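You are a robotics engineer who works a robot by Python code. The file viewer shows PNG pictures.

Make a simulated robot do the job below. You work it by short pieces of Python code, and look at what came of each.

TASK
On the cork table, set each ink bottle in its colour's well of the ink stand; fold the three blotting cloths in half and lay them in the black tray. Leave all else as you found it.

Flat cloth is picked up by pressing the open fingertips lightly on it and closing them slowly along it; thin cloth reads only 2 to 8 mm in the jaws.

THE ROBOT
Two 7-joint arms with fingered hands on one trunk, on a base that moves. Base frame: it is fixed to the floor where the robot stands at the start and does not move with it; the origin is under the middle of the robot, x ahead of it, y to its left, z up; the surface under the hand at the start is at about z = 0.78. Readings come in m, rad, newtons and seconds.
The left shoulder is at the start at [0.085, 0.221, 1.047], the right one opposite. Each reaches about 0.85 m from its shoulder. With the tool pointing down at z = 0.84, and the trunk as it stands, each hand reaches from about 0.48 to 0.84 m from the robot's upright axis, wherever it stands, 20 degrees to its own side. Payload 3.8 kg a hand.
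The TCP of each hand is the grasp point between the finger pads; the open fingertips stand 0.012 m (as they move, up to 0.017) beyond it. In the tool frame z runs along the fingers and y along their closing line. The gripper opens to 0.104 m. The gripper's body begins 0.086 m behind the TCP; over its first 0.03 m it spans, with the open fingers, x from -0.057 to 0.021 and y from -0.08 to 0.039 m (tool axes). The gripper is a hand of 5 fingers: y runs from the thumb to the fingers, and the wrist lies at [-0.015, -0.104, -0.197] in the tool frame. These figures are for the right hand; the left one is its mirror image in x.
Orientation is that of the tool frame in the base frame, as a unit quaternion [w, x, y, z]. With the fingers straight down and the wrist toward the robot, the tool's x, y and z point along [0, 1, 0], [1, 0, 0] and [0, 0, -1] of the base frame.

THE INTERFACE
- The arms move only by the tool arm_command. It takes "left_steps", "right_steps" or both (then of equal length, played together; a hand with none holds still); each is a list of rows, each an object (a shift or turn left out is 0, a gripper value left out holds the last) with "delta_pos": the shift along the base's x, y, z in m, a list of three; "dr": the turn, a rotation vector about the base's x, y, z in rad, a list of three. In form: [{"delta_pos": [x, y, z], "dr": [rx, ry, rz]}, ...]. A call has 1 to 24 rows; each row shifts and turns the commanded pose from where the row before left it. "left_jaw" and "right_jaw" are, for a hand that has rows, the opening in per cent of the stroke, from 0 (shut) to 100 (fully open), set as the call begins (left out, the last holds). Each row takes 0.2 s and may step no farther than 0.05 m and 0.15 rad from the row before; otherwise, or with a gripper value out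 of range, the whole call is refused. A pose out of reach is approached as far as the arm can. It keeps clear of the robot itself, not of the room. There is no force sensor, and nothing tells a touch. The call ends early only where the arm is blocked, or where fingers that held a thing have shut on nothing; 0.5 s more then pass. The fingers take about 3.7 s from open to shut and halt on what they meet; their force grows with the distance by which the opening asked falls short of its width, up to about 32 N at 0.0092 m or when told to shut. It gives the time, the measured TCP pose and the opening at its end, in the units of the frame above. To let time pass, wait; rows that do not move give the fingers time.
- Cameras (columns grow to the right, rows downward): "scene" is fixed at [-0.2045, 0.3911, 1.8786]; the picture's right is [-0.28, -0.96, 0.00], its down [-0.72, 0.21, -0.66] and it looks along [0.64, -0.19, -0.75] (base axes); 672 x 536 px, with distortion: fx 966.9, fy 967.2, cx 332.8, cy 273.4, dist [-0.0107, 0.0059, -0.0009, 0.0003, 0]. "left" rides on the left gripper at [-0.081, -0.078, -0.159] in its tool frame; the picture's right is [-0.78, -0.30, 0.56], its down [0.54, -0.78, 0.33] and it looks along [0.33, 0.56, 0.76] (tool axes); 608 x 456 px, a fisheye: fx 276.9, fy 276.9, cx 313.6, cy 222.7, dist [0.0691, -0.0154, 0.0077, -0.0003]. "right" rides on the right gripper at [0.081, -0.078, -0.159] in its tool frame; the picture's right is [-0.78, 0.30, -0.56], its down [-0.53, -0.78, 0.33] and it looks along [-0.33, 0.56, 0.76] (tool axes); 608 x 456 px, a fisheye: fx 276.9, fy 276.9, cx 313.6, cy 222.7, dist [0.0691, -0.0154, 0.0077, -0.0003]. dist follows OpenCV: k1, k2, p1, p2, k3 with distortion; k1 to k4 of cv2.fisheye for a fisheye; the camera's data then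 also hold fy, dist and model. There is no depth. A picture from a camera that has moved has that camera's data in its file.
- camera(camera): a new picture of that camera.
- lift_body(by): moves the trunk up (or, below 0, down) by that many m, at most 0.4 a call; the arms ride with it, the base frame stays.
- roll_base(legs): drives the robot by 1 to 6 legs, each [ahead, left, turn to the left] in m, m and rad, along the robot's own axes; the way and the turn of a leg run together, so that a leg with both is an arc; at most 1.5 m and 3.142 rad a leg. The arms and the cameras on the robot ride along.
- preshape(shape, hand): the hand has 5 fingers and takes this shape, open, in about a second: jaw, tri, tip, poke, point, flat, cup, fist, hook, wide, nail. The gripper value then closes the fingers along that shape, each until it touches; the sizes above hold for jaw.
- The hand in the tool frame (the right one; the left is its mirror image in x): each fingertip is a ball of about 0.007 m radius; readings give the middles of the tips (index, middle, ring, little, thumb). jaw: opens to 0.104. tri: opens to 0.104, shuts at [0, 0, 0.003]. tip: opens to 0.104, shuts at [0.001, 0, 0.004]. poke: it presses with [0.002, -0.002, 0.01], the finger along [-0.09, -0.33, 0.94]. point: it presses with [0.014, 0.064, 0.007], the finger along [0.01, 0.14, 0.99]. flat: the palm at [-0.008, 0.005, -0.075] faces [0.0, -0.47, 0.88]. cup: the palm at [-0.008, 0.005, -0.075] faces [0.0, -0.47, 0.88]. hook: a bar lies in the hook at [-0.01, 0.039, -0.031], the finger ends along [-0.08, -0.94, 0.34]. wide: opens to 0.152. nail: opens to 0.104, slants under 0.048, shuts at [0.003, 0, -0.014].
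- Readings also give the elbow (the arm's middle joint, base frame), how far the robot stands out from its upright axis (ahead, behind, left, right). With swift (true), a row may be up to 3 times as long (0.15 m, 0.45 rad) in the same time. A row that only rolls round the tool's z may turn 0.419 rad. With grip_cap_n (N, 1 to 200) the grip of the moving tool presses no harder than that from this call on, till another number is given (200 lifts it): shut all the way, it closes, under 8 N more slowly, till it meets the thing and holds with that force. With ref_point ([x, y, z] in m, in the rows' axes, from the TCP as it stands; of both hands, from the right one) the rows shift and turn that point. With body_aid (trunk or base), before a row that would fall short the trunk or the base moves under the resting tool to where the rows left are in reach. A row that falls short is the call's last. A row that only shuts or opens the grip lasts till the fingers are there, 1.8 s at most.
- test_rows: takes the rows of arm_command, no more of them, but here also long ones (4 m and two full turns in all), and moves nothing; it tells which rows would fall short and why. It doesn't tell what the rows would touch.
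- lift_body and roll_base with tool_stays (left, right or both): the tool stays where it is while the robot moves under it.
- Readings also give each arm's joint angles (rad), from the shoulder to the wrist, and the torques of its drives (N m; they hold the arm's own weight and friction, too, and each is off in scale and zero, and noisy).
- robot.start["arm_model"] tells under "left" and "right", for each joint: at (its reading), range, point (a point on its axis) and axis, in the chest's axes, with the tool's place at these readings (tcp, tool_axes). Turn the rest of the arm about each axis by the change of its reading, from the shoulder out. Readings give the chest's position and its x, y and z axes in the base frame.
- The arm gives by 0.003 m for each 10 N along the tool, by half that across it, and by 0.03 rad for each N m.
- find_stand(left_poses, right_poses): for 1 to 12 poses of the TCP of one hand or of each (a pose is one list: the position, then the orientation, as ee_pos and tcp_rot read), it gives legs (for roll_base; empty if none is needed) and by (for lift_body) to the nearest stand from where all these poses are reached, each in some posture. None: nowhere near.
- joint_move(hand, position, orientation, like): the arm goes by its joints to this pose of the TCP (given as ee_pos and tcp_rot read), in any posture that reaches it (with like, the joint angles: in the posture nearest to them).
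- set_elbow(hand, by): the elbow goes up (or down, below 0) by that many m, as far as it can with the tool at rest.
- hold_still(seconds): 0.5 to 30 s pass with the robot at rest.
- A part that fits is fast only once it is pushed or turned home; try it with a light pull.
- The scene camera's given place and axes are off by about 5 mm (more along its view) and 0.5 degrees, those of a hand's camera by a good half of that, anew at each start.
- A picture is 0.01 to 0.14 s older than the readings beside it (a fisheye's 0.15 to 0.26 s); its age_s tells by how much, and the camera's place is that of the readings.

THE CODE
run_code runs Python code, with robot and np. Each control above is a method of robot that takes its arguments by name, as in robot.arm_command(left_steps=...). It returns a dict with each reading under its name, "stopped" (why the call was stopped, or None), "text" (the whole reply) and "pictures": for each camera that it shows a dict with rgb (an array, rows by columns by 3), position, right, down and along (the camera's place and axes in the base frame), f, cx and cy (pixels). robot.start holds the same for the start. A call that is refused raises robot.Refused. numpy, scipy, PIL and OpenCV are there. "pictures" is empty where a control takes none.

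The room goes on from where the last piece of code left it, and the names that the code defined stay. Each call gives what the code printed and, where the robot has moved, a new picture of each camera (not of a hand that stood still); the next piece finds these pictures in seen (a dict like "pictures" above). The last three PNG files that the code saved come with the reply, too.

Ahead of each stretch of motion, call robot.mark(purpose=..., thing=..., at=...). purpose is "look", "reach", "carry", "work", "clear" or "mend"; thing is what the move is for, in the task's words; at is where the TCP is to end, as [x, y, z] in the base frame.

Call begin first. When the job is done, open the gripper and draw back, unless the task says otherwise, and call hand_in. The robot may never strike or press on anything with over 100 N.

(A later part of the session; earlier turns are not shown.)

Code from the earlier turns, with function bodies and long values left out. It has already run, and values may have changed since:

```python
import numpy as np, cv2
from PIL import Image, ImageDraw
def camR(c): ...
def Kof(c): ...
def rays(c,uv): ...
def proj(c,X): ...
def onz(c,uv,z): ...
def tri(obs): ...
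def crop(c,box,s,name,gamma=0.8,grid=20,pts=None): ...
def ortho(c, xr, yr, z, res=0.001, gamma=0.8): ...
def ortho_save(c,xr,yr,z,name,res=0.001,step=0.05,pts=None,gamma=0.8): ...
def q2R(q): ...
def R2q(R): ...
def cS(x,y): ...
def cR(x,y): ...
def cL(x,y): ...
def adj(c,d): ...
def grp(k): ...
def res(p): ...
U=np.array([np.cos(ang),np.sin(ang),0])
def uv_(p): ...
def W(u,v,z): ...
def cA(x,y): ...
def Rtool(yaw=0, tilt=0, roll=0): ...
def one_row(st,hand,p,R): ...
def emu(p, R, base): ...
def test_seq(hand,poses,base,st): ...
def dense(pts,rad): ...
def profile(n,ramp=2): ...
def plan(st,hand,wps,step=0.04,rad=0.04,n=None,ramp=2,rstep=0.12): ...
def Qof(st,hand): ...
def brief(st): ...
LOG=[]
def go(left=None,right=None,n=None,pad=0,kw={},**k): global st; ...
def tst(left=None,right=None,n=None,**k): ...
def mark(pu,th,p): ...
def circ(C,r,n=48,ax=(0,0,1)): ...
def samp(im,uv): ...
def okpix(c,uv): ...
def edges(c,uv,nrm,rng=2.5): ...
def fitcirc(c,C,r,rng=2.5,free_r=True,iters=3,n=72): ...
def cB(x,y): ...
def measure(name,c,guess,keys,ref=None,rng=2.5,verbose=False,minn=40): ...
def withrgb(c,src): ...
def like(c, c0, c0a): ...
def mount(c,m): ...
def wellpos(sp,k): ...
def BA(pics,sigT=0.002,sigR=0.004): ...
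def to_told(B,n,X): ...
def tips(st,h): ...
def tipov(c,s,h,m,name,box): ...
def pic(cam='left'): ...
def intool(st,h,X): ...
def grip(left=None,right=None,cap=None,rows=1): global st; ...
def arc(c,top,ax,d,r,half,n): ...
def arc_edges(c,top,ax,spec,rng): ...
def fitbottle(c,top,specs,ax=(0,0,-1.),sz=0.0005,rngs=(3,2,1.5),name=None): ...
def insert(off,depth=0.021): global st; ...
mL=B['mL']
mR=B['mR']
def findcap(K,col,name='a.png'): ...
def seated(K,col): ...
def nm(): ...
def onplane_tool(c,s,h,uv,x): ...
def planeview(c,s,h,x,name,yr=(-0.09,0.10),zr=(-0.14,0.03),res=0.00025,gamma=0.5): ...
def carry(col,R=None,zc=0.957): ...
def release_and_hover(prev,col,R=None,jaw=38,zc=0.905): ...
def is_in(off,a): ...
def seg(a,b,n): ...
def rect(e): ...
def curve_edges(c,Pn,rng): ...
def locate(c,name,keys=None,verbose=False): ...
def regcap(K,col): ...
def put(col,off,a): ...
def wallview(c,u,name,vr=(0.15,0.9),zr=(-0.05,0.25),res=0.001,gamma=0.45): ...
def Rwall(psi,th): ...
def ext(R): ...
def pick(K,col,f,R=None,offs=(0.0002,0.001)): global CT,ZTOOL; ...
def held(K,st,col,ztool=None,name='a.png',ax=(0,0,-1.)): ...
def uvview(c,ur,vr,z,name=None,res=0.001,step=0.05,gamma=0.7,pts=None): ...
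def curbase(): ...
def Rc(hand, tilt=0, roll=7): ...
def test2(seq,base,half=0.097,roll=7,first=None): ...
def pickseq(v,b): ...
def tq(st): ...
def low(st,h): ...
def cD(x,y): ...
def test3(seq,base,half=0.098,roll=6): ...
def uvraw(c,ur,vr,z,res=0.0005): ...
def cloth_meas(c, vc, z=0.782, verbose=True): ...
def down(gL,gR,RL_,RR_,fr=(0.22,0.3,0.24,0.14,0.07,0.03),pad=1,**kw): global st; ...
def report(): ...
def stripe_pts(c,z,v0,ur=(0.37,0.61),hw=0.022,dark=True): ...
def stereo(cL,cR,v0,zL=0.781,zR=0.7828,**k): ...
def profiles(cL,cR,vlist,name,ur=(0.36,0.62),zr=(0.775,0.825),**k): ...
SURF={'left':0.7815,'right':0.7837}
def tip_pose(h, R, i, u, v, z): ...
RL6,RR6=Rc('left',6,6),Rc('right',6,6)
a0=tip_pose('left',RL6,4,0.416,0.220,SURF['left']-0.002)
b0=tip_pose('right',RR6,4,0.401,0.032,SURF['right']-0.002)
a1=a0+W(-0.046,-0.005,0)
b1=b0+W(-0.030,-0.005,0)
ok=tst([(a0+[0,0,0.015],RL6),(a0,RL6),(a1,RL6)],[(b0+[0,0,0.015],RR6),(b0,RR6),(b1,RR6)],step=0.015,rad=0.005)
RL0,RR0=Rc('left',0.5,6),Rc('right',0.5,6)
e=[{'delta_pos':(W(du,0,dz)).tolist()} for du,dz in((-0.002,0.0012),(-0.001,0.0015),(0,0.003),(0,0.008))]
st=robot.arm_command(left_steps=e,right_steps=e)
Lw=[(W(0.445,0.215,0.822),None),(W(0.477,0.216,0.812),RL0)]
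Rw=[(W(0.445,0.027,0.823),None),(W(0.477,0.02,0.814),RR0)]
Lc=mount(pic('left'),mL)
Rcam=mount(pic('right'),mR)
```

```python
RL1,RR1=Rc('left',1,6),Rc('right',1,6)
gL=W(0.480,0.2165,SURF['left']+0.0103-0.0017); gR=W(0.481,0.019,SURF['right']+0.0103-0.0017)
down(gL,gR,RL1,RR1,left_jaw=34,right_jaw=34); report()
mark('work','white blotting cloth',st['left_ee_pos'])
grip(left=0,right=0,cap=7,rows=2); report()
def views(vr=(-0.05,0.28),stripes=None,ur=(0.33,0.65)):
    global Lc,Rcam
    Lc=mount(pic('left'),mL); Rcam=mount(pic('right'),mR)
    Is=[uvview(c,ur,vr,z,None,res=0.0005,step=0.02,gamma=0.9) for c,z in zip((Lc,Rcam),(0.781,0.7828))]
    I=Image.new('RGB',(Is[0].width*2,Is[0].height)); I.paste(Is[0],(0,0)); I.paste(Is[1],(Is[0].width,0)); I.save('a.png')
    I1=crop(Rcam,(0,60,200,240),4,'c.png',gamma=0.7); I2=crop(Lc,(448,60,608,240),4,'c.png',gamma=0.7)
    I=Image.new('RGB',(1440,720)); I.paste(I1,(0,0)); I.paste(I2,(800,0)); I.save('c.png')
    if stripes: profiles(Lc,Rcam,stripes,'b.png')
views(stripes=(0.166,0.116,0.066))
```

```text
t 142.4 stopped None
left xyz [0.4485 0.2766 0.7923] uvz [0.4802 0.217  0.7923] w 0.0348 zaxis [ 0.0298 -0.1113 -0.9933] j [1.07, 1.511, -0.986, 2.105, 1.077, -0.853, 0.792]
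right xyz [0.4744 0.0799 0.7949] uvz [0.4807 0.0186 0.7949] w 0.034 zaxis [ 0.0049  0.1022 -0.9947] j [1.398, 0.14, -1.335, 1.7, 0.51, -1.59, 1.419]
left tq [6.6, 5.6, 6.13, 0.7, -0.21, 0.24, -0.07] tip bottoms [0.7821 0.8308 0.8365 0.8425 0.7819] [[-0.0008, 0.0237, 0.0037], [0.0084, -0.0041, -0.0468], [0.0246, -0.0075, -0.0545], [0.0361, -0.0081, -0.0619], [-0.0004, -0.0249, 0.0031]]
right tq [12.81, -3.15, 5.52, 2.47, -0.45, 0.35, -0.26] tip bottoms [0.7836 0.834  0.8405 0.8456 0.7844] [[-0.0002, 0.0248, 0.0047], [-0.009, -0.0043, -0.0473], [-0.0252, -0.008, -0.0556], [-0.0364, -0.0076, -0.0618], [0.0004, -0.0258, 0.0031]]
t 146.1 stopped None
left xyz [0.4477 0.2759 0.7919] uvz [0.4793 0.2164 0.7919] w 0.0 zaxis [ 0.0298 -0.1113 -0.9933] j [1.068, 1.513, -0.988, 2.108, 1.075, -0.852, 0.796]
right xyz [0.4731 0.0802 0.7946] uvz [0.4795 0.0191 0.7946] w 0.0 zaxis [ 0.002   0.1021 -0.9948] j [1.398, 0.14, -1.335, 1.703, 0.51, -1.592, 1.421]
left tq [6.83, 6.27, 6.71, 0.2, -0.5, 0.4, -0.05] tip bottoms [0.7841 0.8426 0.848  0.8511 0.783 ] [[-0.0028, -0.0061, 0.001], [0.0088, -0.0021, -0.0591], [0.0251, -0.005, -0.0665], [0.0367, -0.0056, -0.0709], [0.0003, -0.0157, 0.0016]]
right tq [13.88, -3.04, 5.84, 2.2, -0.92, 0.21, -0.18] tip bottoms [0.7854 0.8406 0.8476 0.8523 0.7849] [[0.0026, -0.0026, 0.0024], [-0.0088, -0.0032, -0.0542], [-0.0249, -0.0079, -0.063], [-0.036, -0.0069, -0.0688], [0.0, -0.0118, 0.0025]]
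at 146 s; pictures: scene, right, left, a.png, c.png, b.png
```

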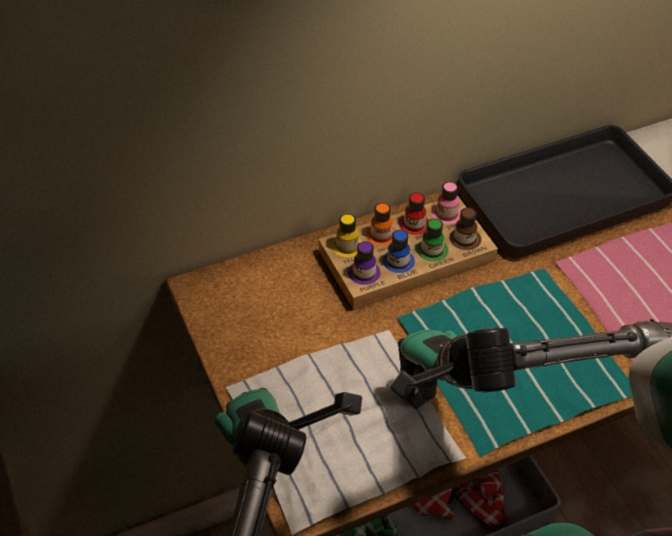

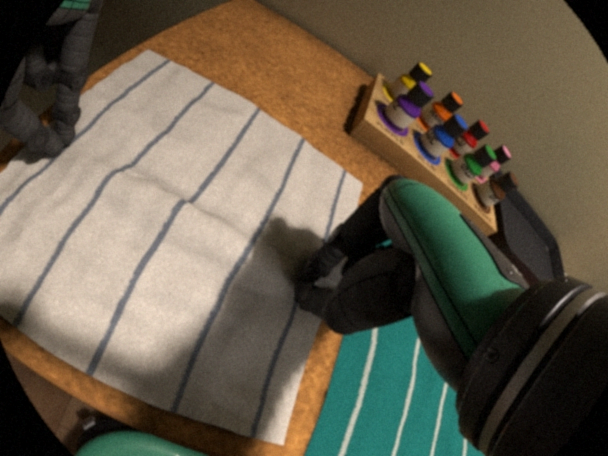

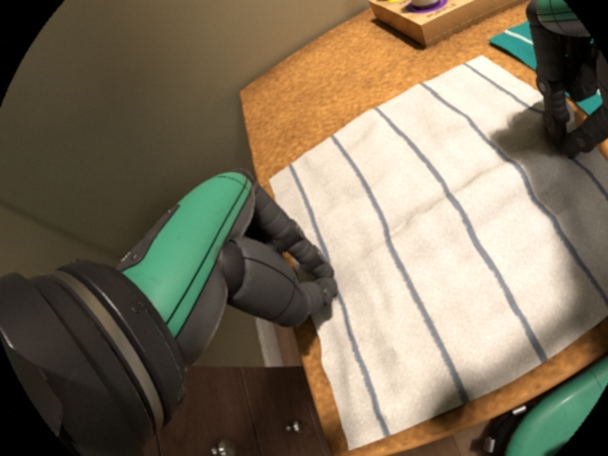

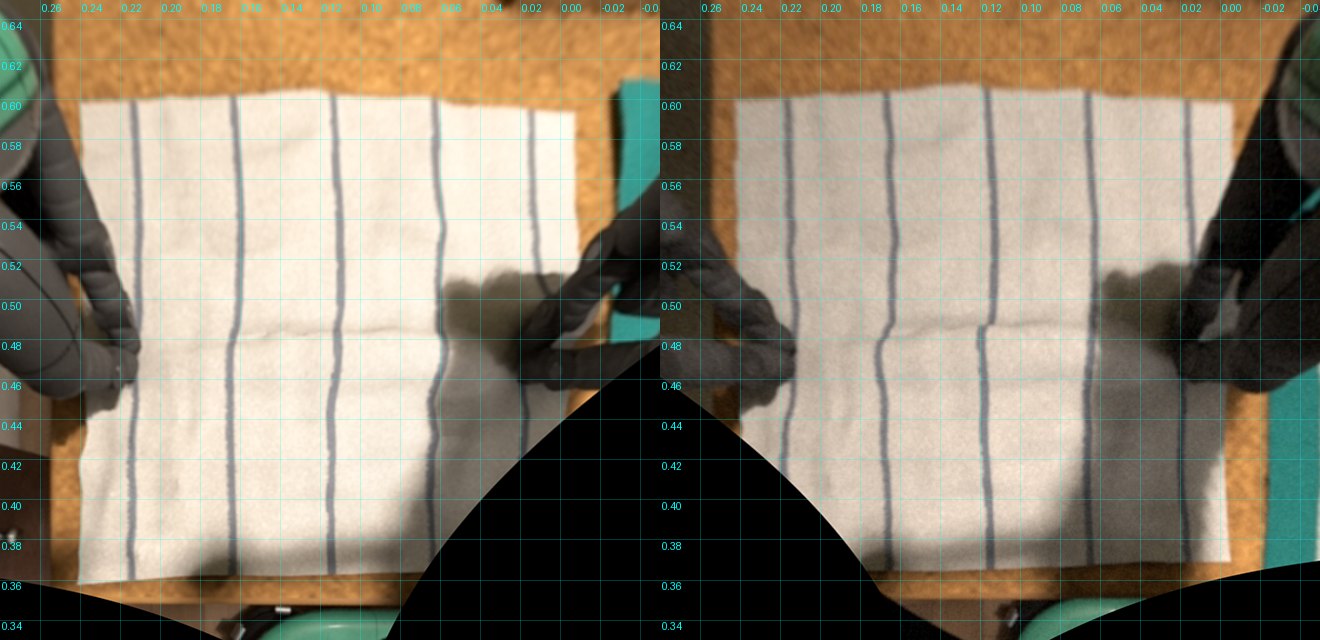

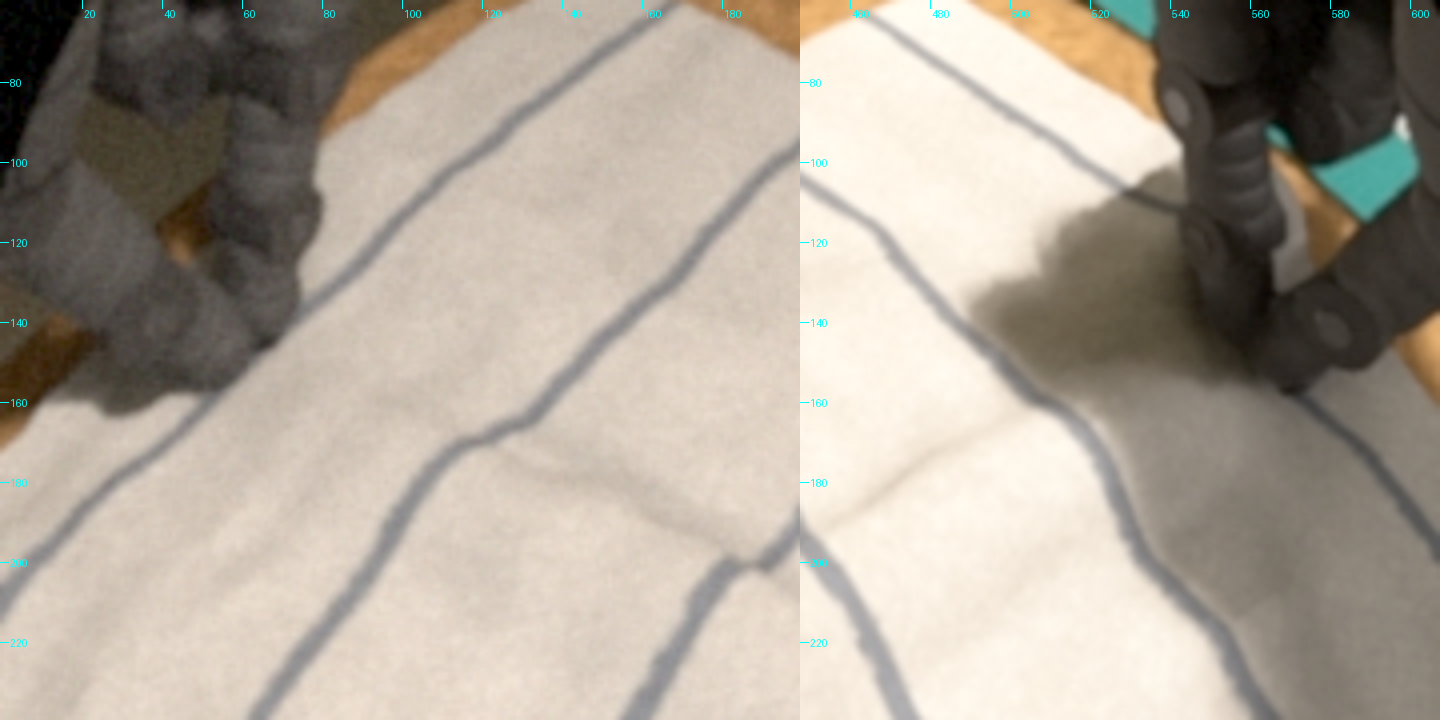

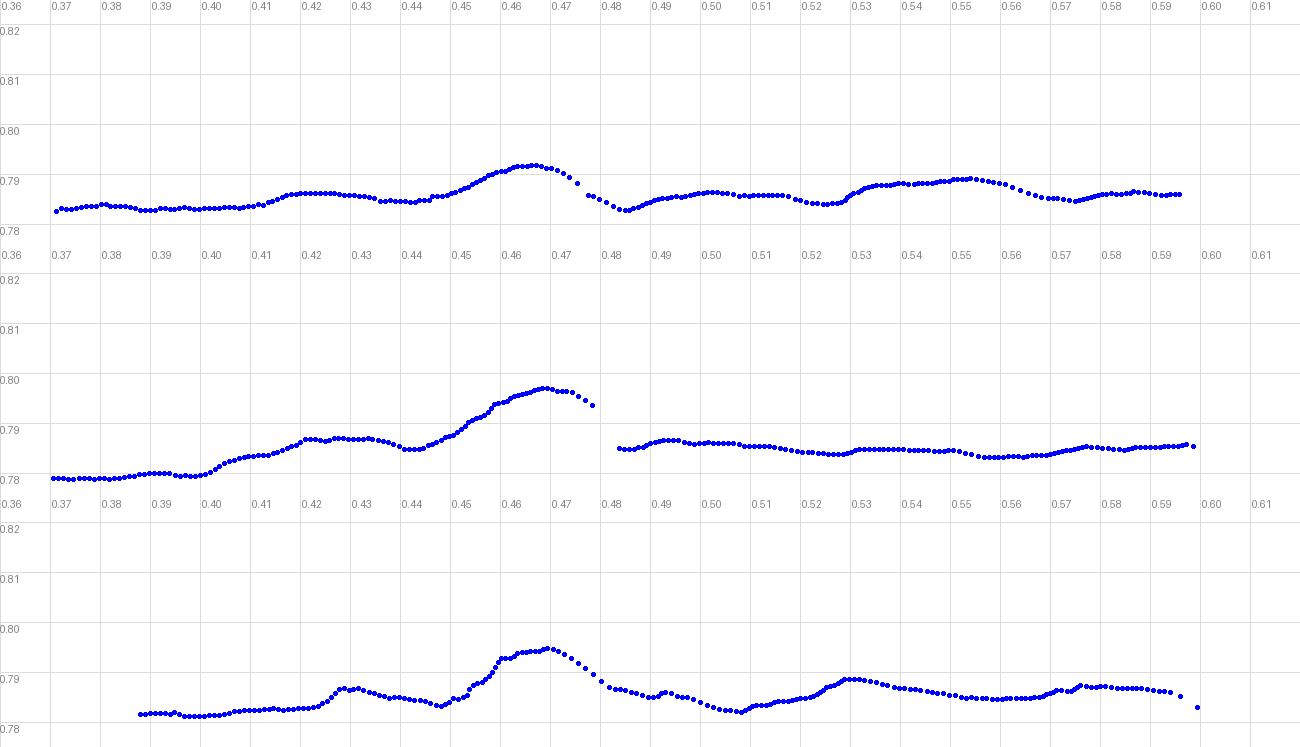

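```python
mark('mend','white blotting cloth',W(0.479,0.216,0.791))
up=[{'delta_pos':[0,0,d]} for d in(0.005,0.005,0.002,0,0,0,0,0,0)]
st=robot.arm_command(left_steps=up,right_steps=up,left_jaw=49,right_jaw=49,grip_cap_n=12); LOG.append(st); report()
views(stripes=(0.166,0.116,0.066))
```

```text
t 148.1 stopped None
left xyz [0.449  0.2765 0.8013] uvz [0.4806 0.2169 0.8013] w 0.05 zaxis [ 0.0311 -0.1098 -0.9935] j [1.08, 1.518, -0.972, 2.114, 1.098, -0.871, 0.785]
right xyz [0.4741 0.0797 0.8045] uvz [0.4804 0.0185 0.8045] w 0.0511 zaxis [ 0.005   0.0994 -0.995 ] j [1.421, 0.141, -1.333, 1.71, 0.531, -1.604, 1.424]
left tq [7.67, 6.38, 7.66, 0.93, -0.36, 0.51, -0.01] tip bottoms [0.7909 0.8398 0.8456 0.8514 0.791 ] [[0.0005, 0.0316, 0.0039], [0.0093, -0.0045, -0.0469], [0.0239, -0.0079, -0.0545], [0.0361, -0.0074, -0.0617], [-0.0008, -0.0335, 0.0028]]
right tq [14.47, -4.73, 6.8, 3.1, -0.63, 0.36, -0.05] tip bottoms [0.7942 0.8436 0.851  0.8554 0.7938] [[-0.0005, 0.0326, 0.0038], [-0.0087, -0.0038, -0.0473], [-0.0244, -0.0071, -0.0563], [-0.0363, -0.0079, -0.0619], [-0.0007, -0.0325, 0.0031]]
at 148 s; pictures: scene, right, left, a.png, c.png, b.png
```

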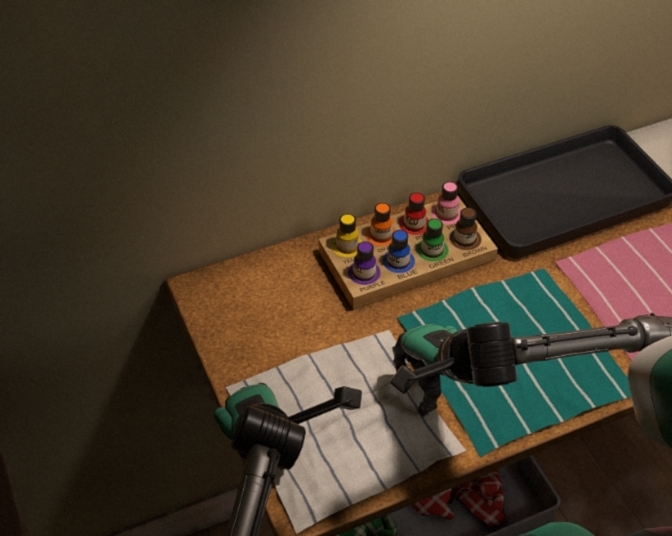

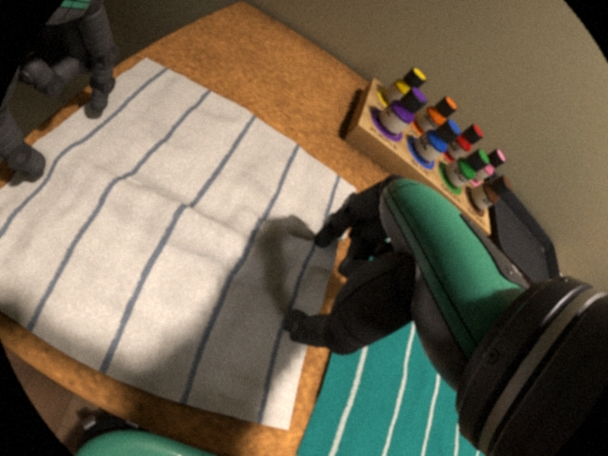

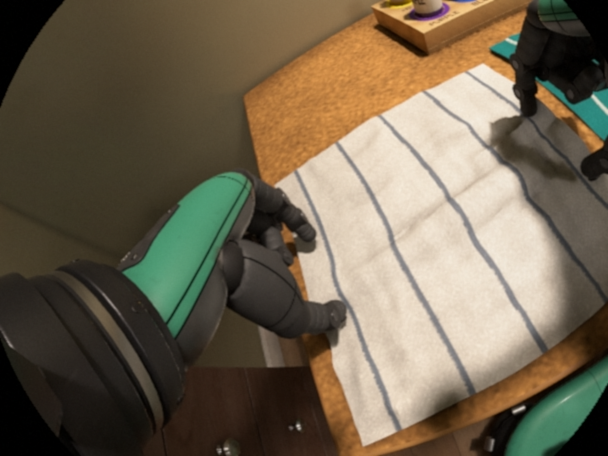

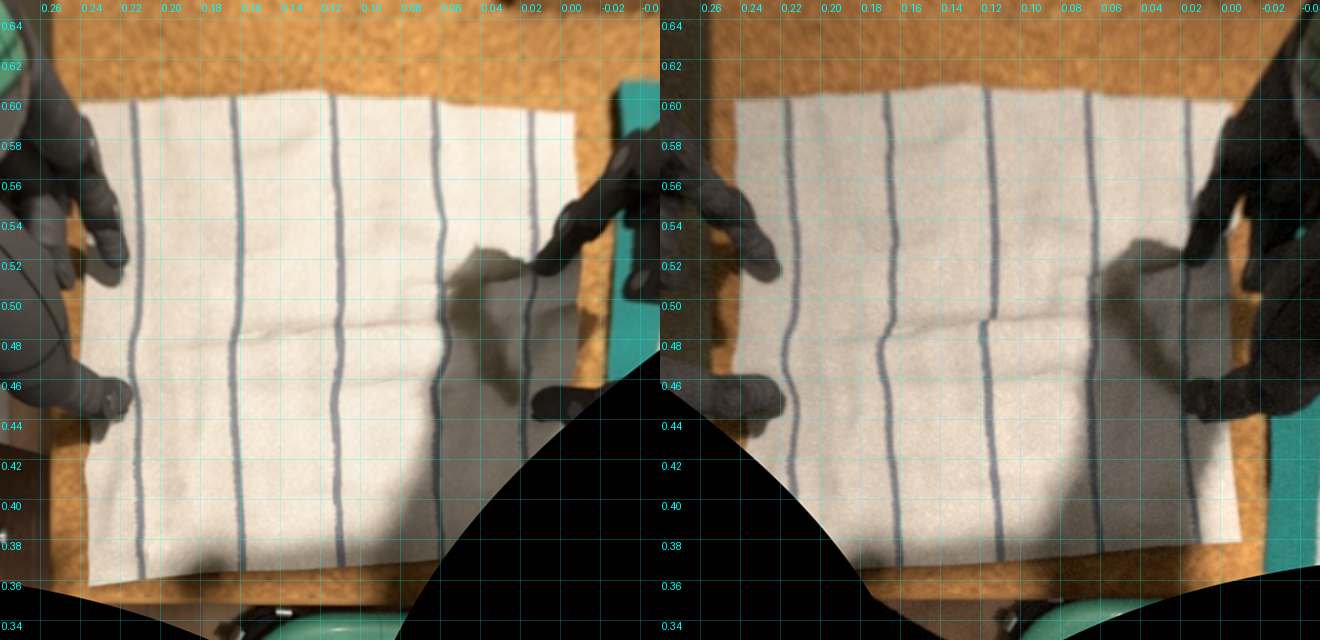

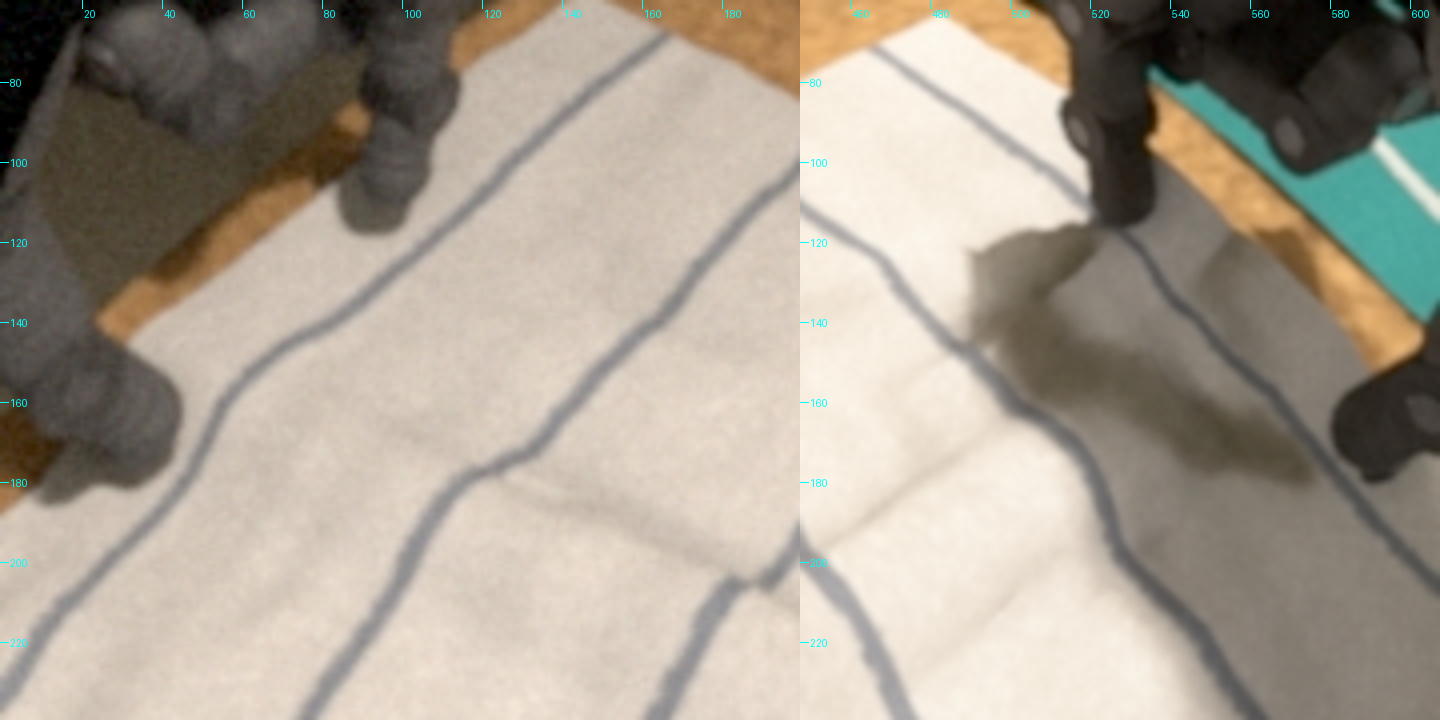

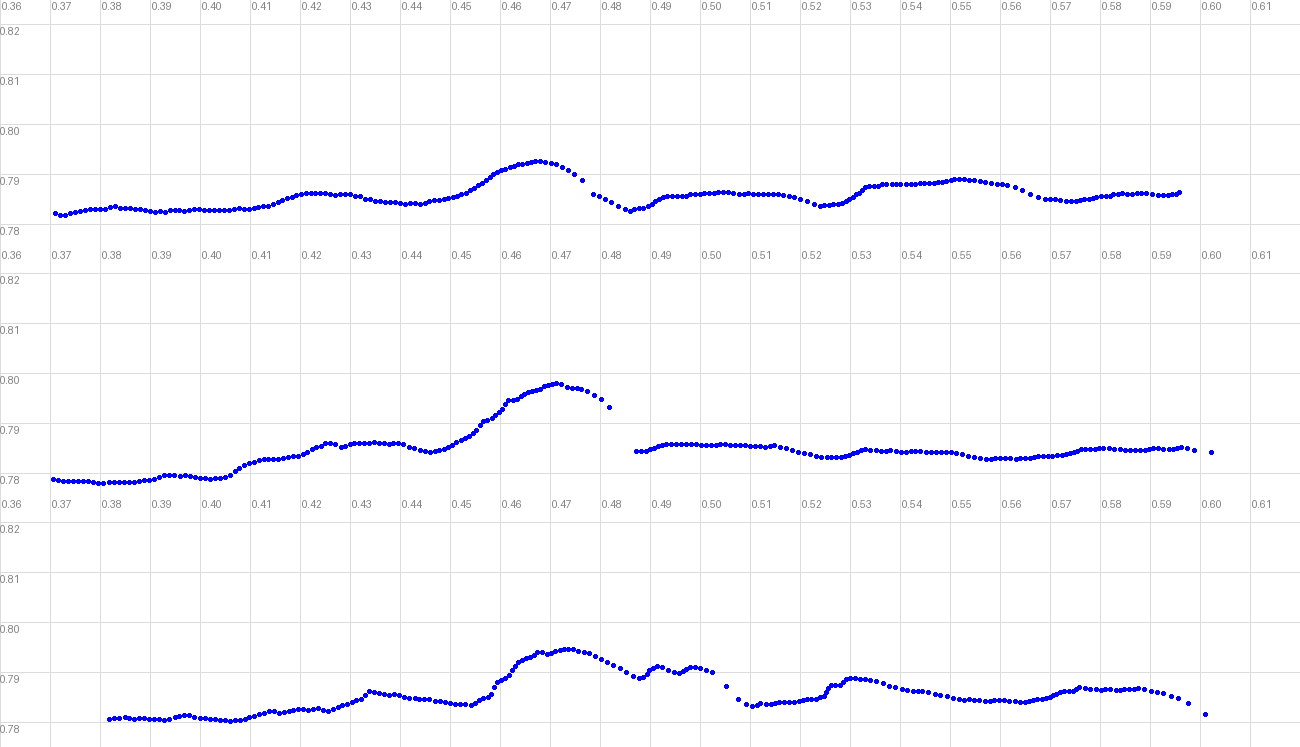

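```python
RL0,RR0=Rc('left',0.5,6),Rc('right',0.5,6)
gL=W(0.479,0.2165,SURF['left']+0.0103-0.0025); gR=W(0.489,0.020,SURF['right']+0.0103-0.0025)
down(gL,gR,RL0,RR0,fr=(0.1,0.2,0.3,0.25,0.15),left_jaw=54,right_jaw=54); report()
def gather(D=0.028,n=10,pad=4,**kw):
    global st
    rows=[{'delta_pos':(U*D/n).tolist()}]*n+[{'delta_pos':[0,0,0]}]*pad
    st=robot.arm_command(left_steps=rows,right_steps=rows,left_jaw=0,right_jaw=0,**kw); LOG.append(st)
mark('work','white blotting cloth',gL+0.028*U)
gather(); report()
views(stripes=(0.166,0.116,0.066))
```

```text
t 149.8 stopped None
left xyz [0.4471 0.2762 0.7924] uvz [0.4787 0.2168 0.7924] w 0.057 zaxis [ 0.022  -0.0991 -0.9948] j [1.066, 1.506, -0.981, 2.108, 1.068, -0.873, 0.794]
right xyz [0.4826 0.0831 0.7949] uvz [0.4893 0.0208 0.7949] w 0.0566 zaxis [ 0.0009  0.1132 -0.9936] j [1.407, 0.138, -1.335, 1.67, 0.522, -1.555, 1.405]
left tq [6.02, 5.39, 5.3, 0.86, -0.11, 0.16, -0.08] tip bottoms [0.782  0.8311 0.8371 0.8431 0.7817] [[0.0005, 0.035, 0.0037], [0.0093, -0.0045, -0.0469], [0.0239, -0.0079, -0.0545], [0.0361, -0.0074, -0.0617], [0.0005, -0.0358, 0.0033]]
right tq [12.42, -3.57, 3.88, 1.67, 0.14, 0.0, -0.31] tip bottoms [0.7849 0.8339 0.841  0.8452 0.7839] [[0.0, 0.0357, 0.0036], [-0.0087, -0.0038, -0.0473], [-0.0244, -0.0071, -0.0563], [-0.0363, -0.0079, -0.0619], [0.0003, -0.0368, 0.0035]]
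t 153.1 stopped None
left xyz [0.4738 0.279  0.7912] uvz [0.5056 0.2162 0.7912] w 0.0067 zaxis [ 0.0235 -0.1003 -0.9947] j [1.087, 1.405, -0.965, 2.007, 1.072, -0.916, 0.742]
right xyz [0.5088 0.0865 0.7945] uvz [0.5157 0.0208 0.7945] w 0.0107 zaxis [-0.0059  0.1086 -0.9941] j [1.419, 0.115, -1.312, 1.564, 0.539, -1.499, 1.344]
left tq [7.69, 6.55, 7.17, 0.9, -0.61, 0.62, 0.0] tip bottoms [0.7875 0.8357 0.842  0.8457 0.7818] [[-0.0051, -0.0134, -0.0029], [0.0097, -0.0031, -0.0528], [0.0238, -0.0076, -0.0606], [0.0363, -0.0067, -0.0656], [-0.0003, -0.0215, 0.0022]]
right tq [14.08, -2.64, 5.56, 1.76, -1.11, 0.42, -0.15] tip bottoms [0.7912 0.8363 0.8419 0.8481 0.7856] [[0.006, -0.0126, -0.0032], [-0.0095, -0.0039, -0.0502], [-0.0246, -0.0067, -0.0575], [-0.0361, -0.0084, -0.065], [0.0017, -0.0275, 0.0019]]
at 153 s; pictures: scene, right, left, a.png, c.png, b.png
```

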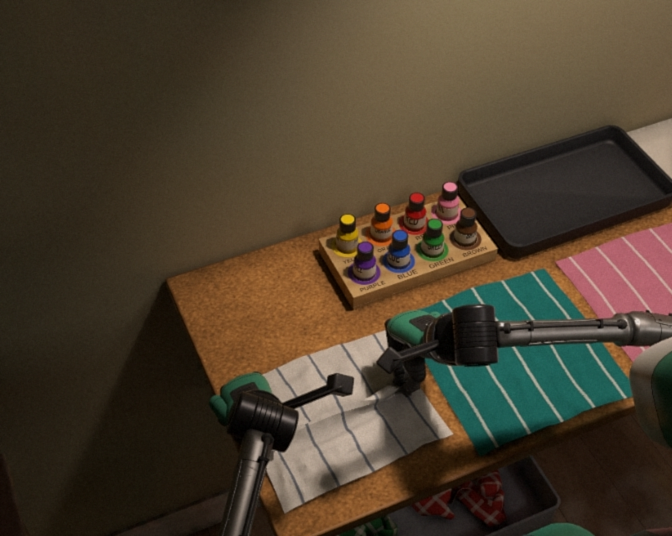

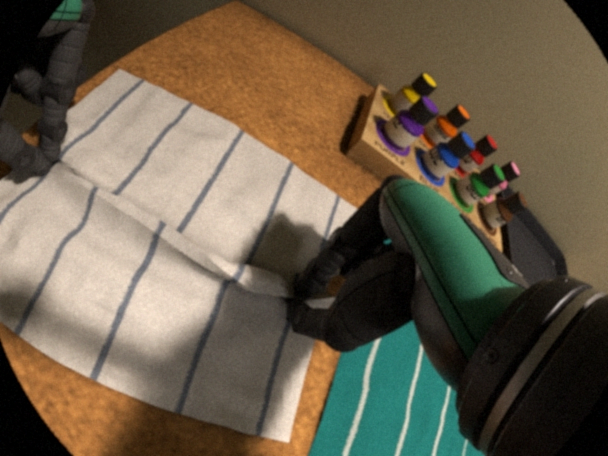

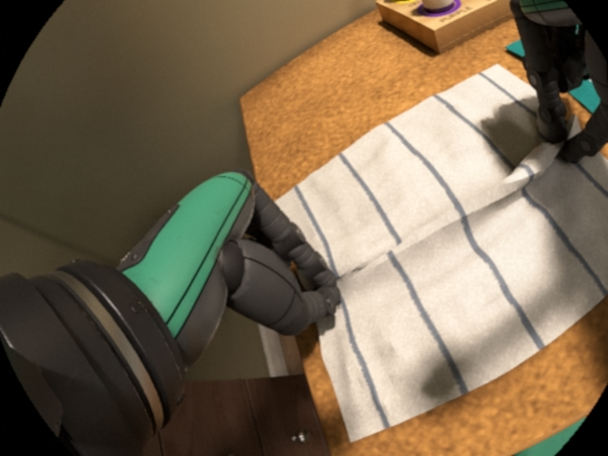

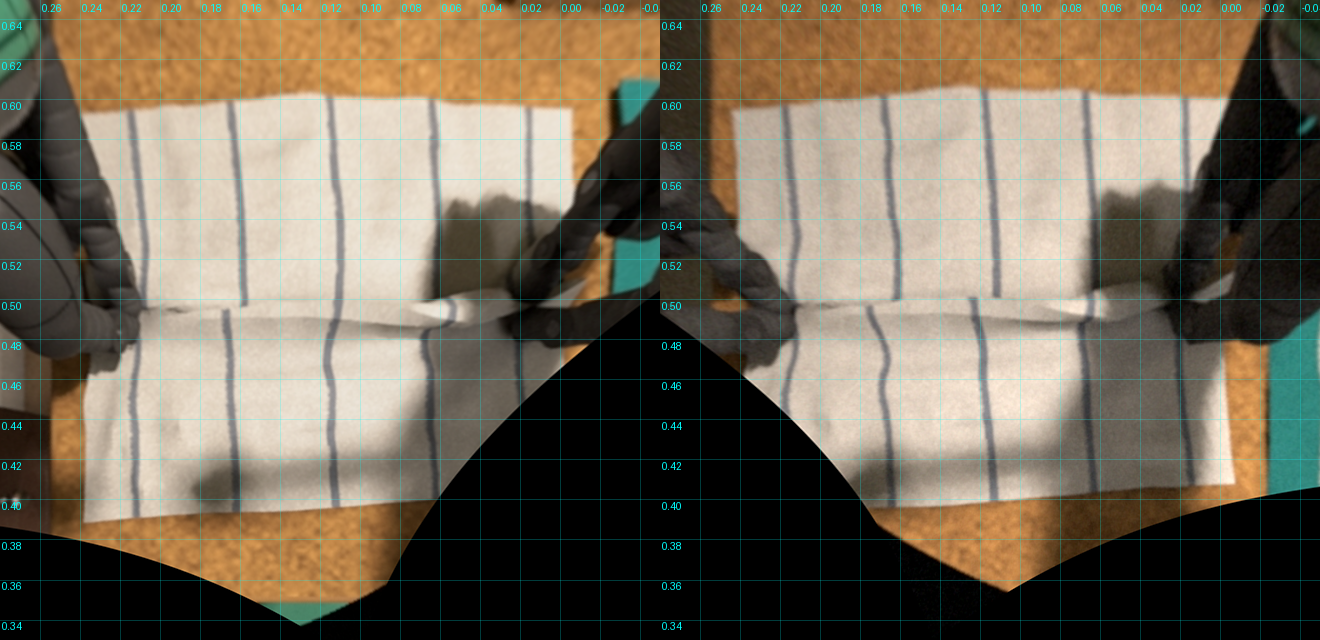

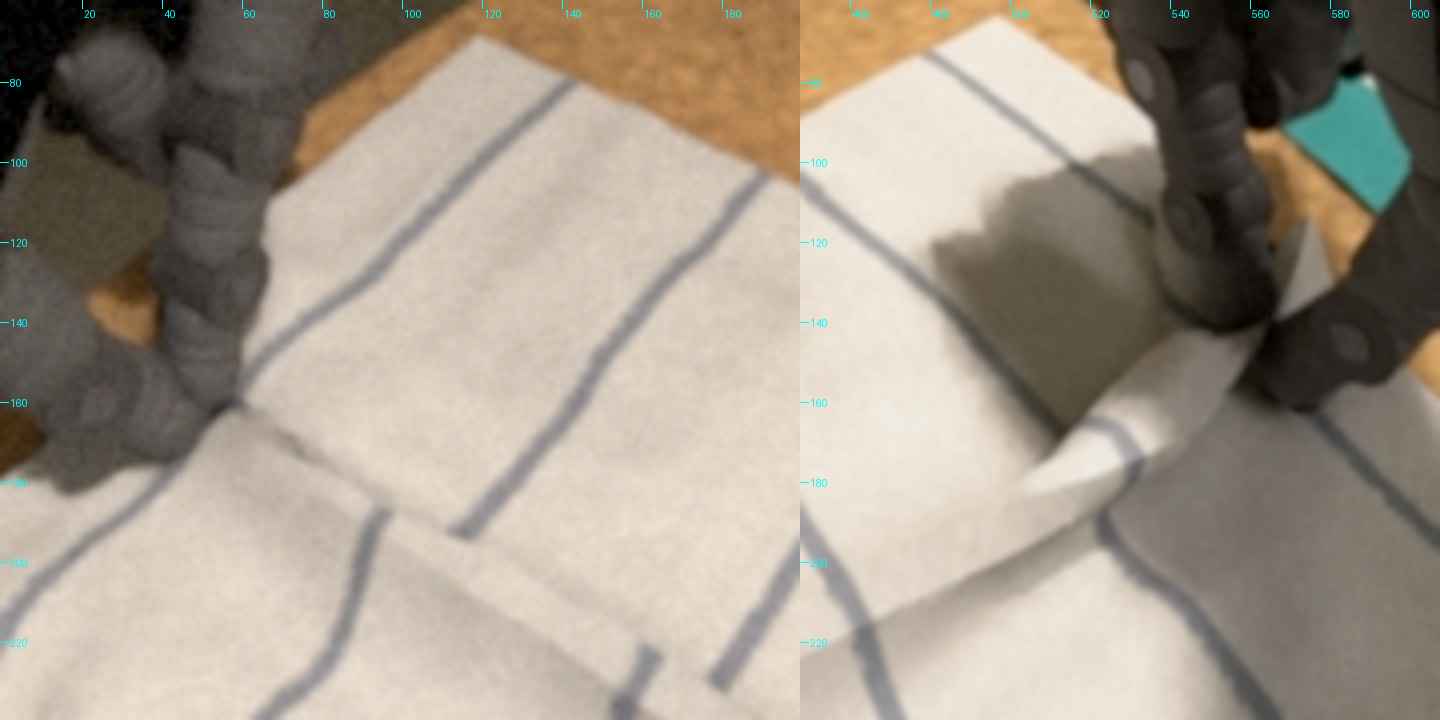

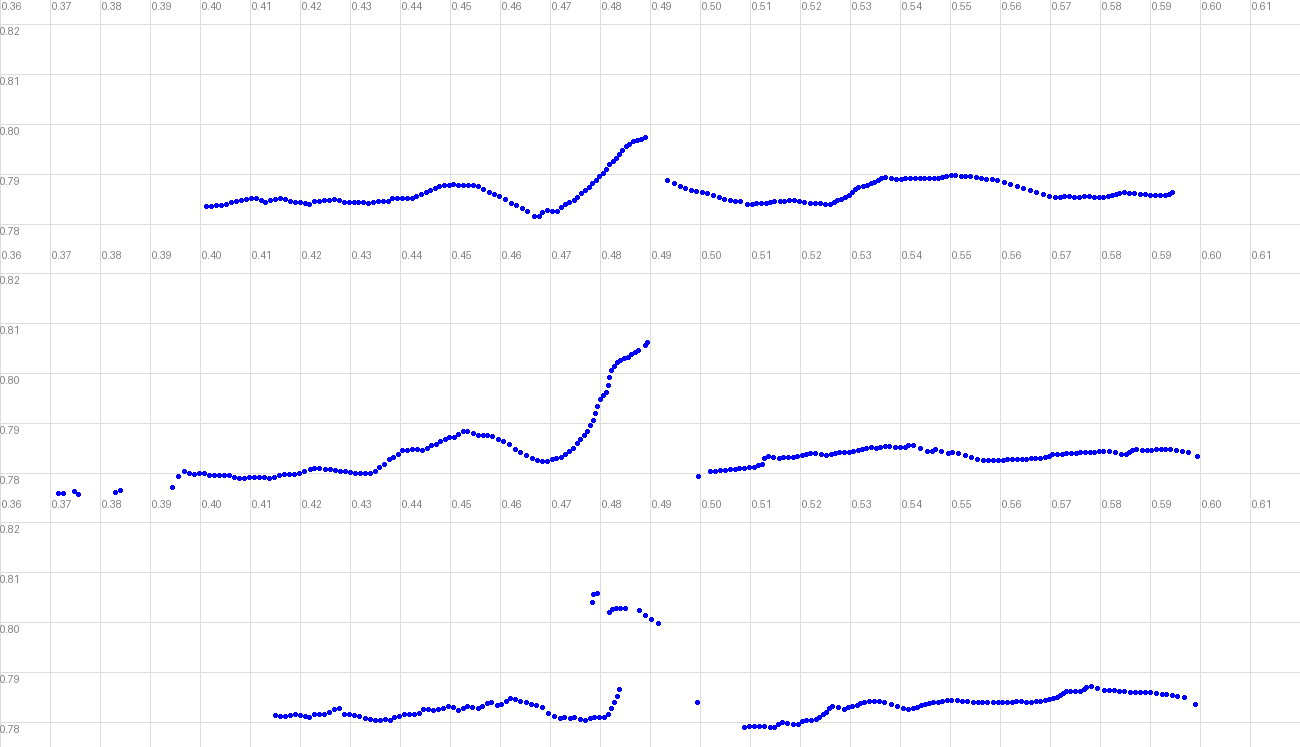

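```python
mark('work','white blotting cloth',np.array(st['left_ee_pos'])+[0,0,0.03])
up=[{'delta_pos':[0,0,d]} for d in(0.004,0.007,0.009,0.008,0.005,0)]
st=robot.arm_command(left_steps=up,right_steps=up); LOG.append(st); report()
views(stripes=(0.166,0.116,0.066))
```

```text
t 154.9 stopped stopped in row 6 (left hand): the held thing left the tool; the commanded pose is now the measured one
left xyz [0.4747 0.2796 0.8233] uvz [0.5065 0.2167 0.8233] w 0.0 zaxis [ 0.0216 -0.0991 -0.9948] j [1.133, 1.421, -0.918, 2.025, 1.145, -0.984, 0.703]
right xyz [0.5104 0.0866 0.8251] uvz [0.5173 0.0207 0.8251] w 0.0019 zaxis [-0.0031  0.1088 -0.9941] j [1.475, 0.11, -1.285, 1.583, 0.585, -1.55, 1.335]
left tq [8.89, 5.93, 7.89, 1.03, -0.35, 0.53, -0.01] tip bottoms [0.8122 0.8628 0.8691 0.8739 0.8125] [[-0.0016, 0.0025, 0.0043], [0.0092, -0.0027, -0.0477], [0.0247, -0.0076, -0.0557], [0.0366, -0.0082, -0.0617], [0.0003, -0.0083, 0.0037]]
right tq [16.03, -3.31, 6.76, 2.34, -0.67, 0.44, -0.16] tip bottoms [0.8195 0.8756 0.8811 0.8841 0.8157] [[0.0042, -0.0103, -0.0011], [-0.0087, -0.0034, -0.0588], [-0.0254, -0.0036, -0.0662], [-0.0374, -0.0056, -0.0705], [-0.0013, -0.0233, 0.002]]
at 156 s; pictures: scene, right, left, a.png, c.png, b.png
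```

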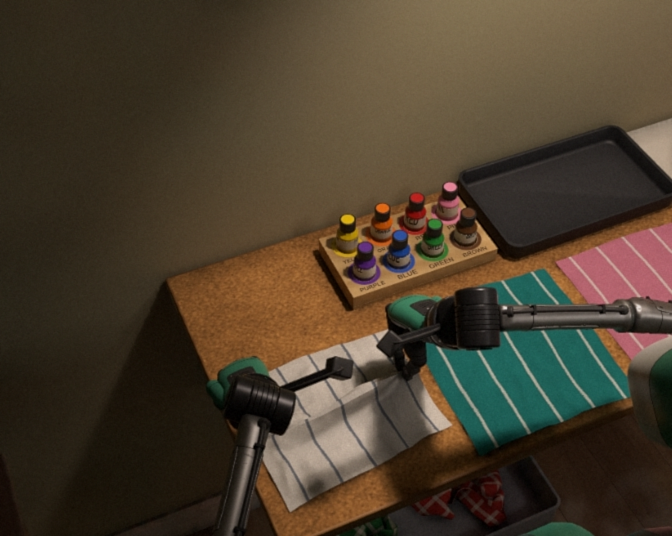

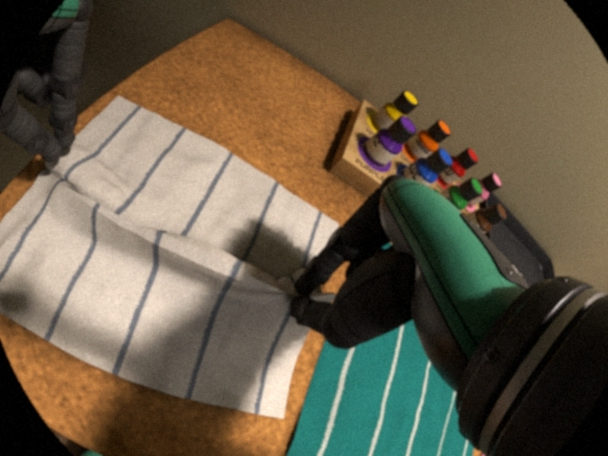

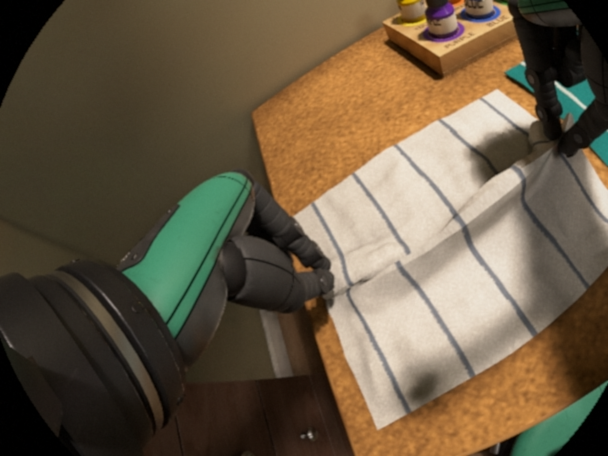

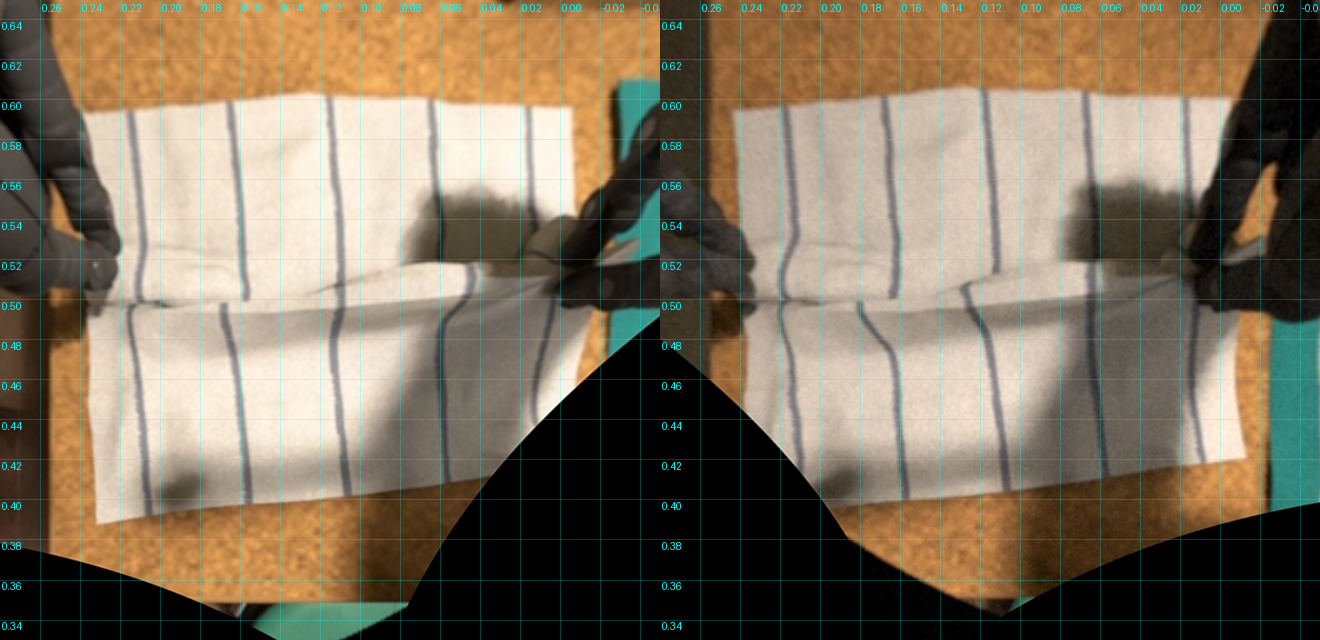

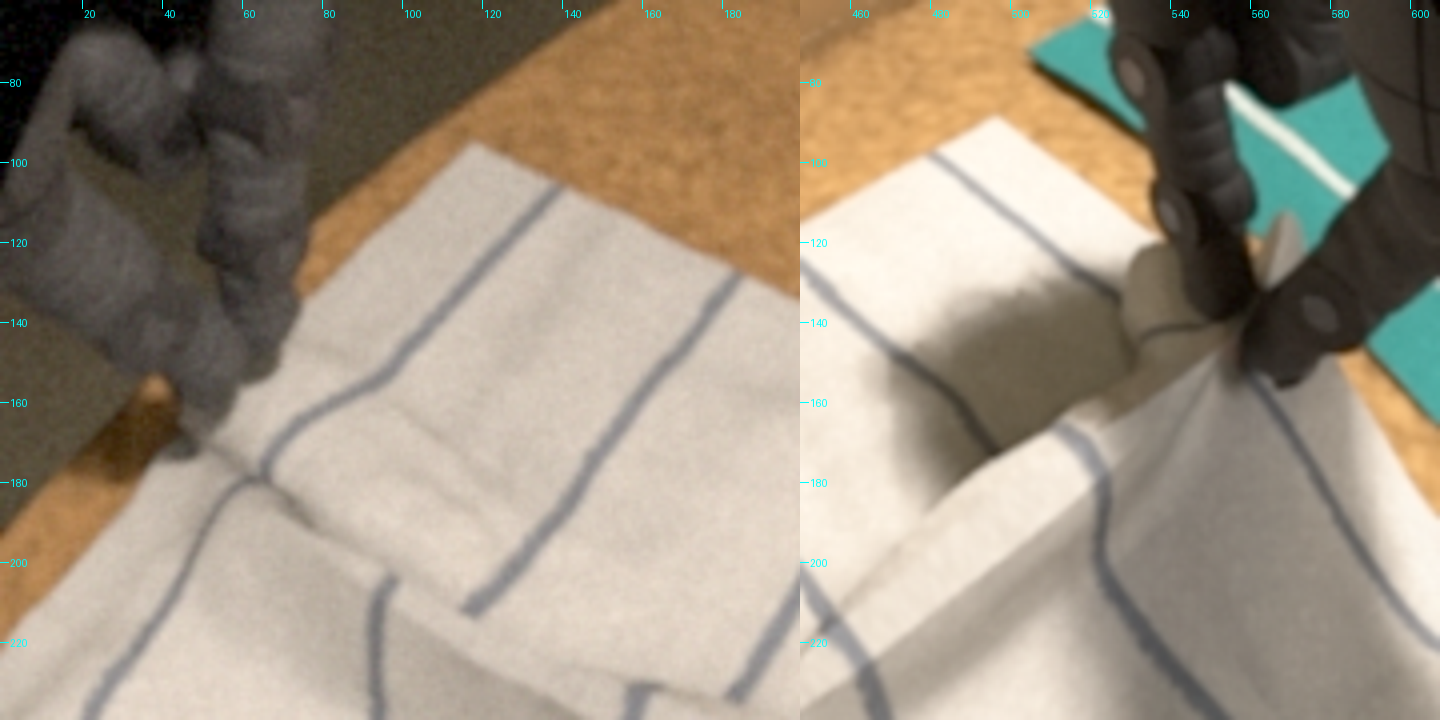

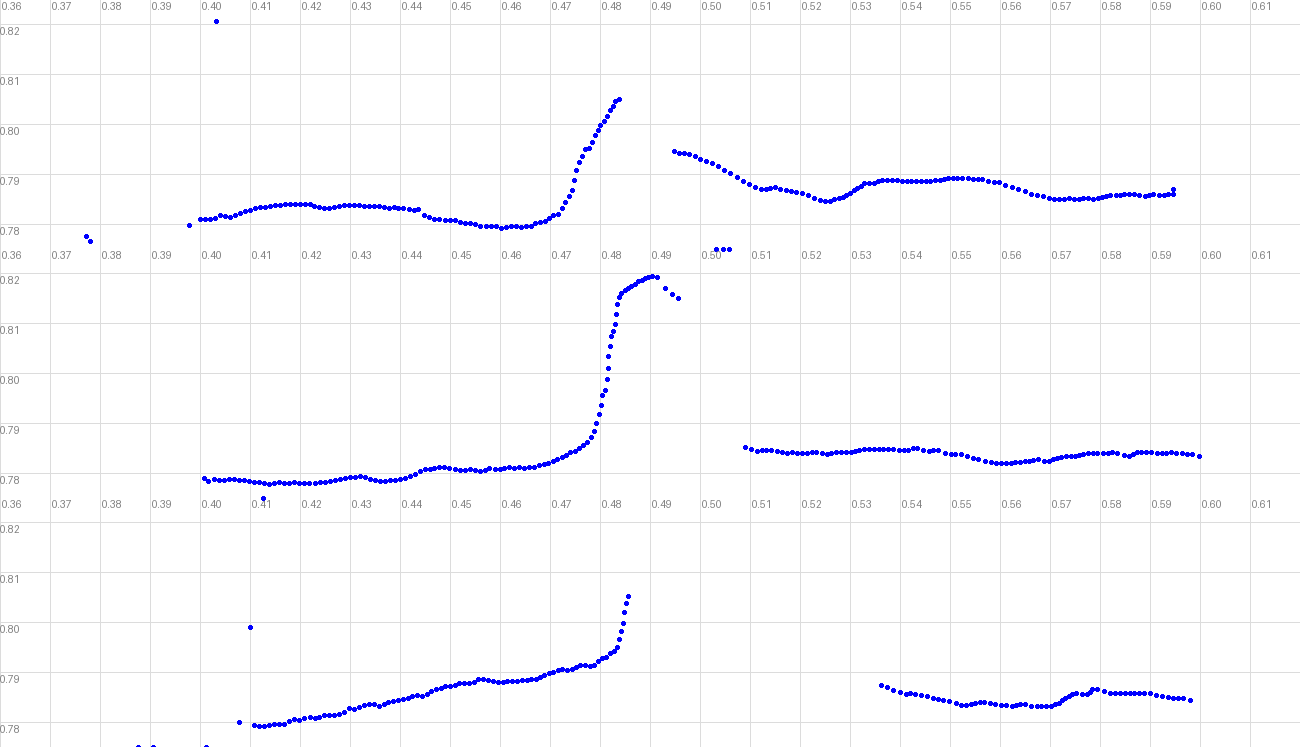

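```python
RL8,RR8=Rc('left',8,6),Rc('right',8,6)
TH=np.array([0,-0.059,0.002])
def thumb_pose(R,u,v,z): return W(u,v,z+0.007)-R@TH
mark('mend','white blotting cloth',thumb_pose(RL8,0.36,0.218,SURF['left']))
grip(left=100,right=100,cap=200,rows=2); brief(st)
views(); 
a0=thumb_pose(RL8,0.412,0.210,SURF['left']-0.0015); b0=thumb_pose(RR8,0.440,0.018,SURF['right']-0.0015)
a1=a0+W(-0.053,0.007,0); b1=b0+W(-0.078,0.008,0)
print(tst([(a0+[0,0,0.015],RL8),(a0,RL8),(a1,RL8)],[(b0+[0,0,0.015],RR8),(b0,RR8),(b1,RR8)],step=0.015,rad=0.005))
```

```text
t 158.5 stopped None
left xyz [0.4748 0.2796 0.8231] uvz [0.5066 0.2167 0.8231] w 0.0973 zaxis [ 0.0231 -0.1004 -0.9947] j [1.133, 1.419, -0.918, 2.025, 1.143, -0.983, 0.703]
right xyz [0.5105 0.0865 0.8248] uvz [0.5174 0.0206 0.8248] w 0.0969 zaxis [-0.0043  0.1073 -0.9942] j [1.473, 0.11, -1.285, 1.581, 0.585, -1.55, 1.335]
10 rows: every row is in reach
True
at 161 s; pictures: scene, right, left, a.png, c.png
```

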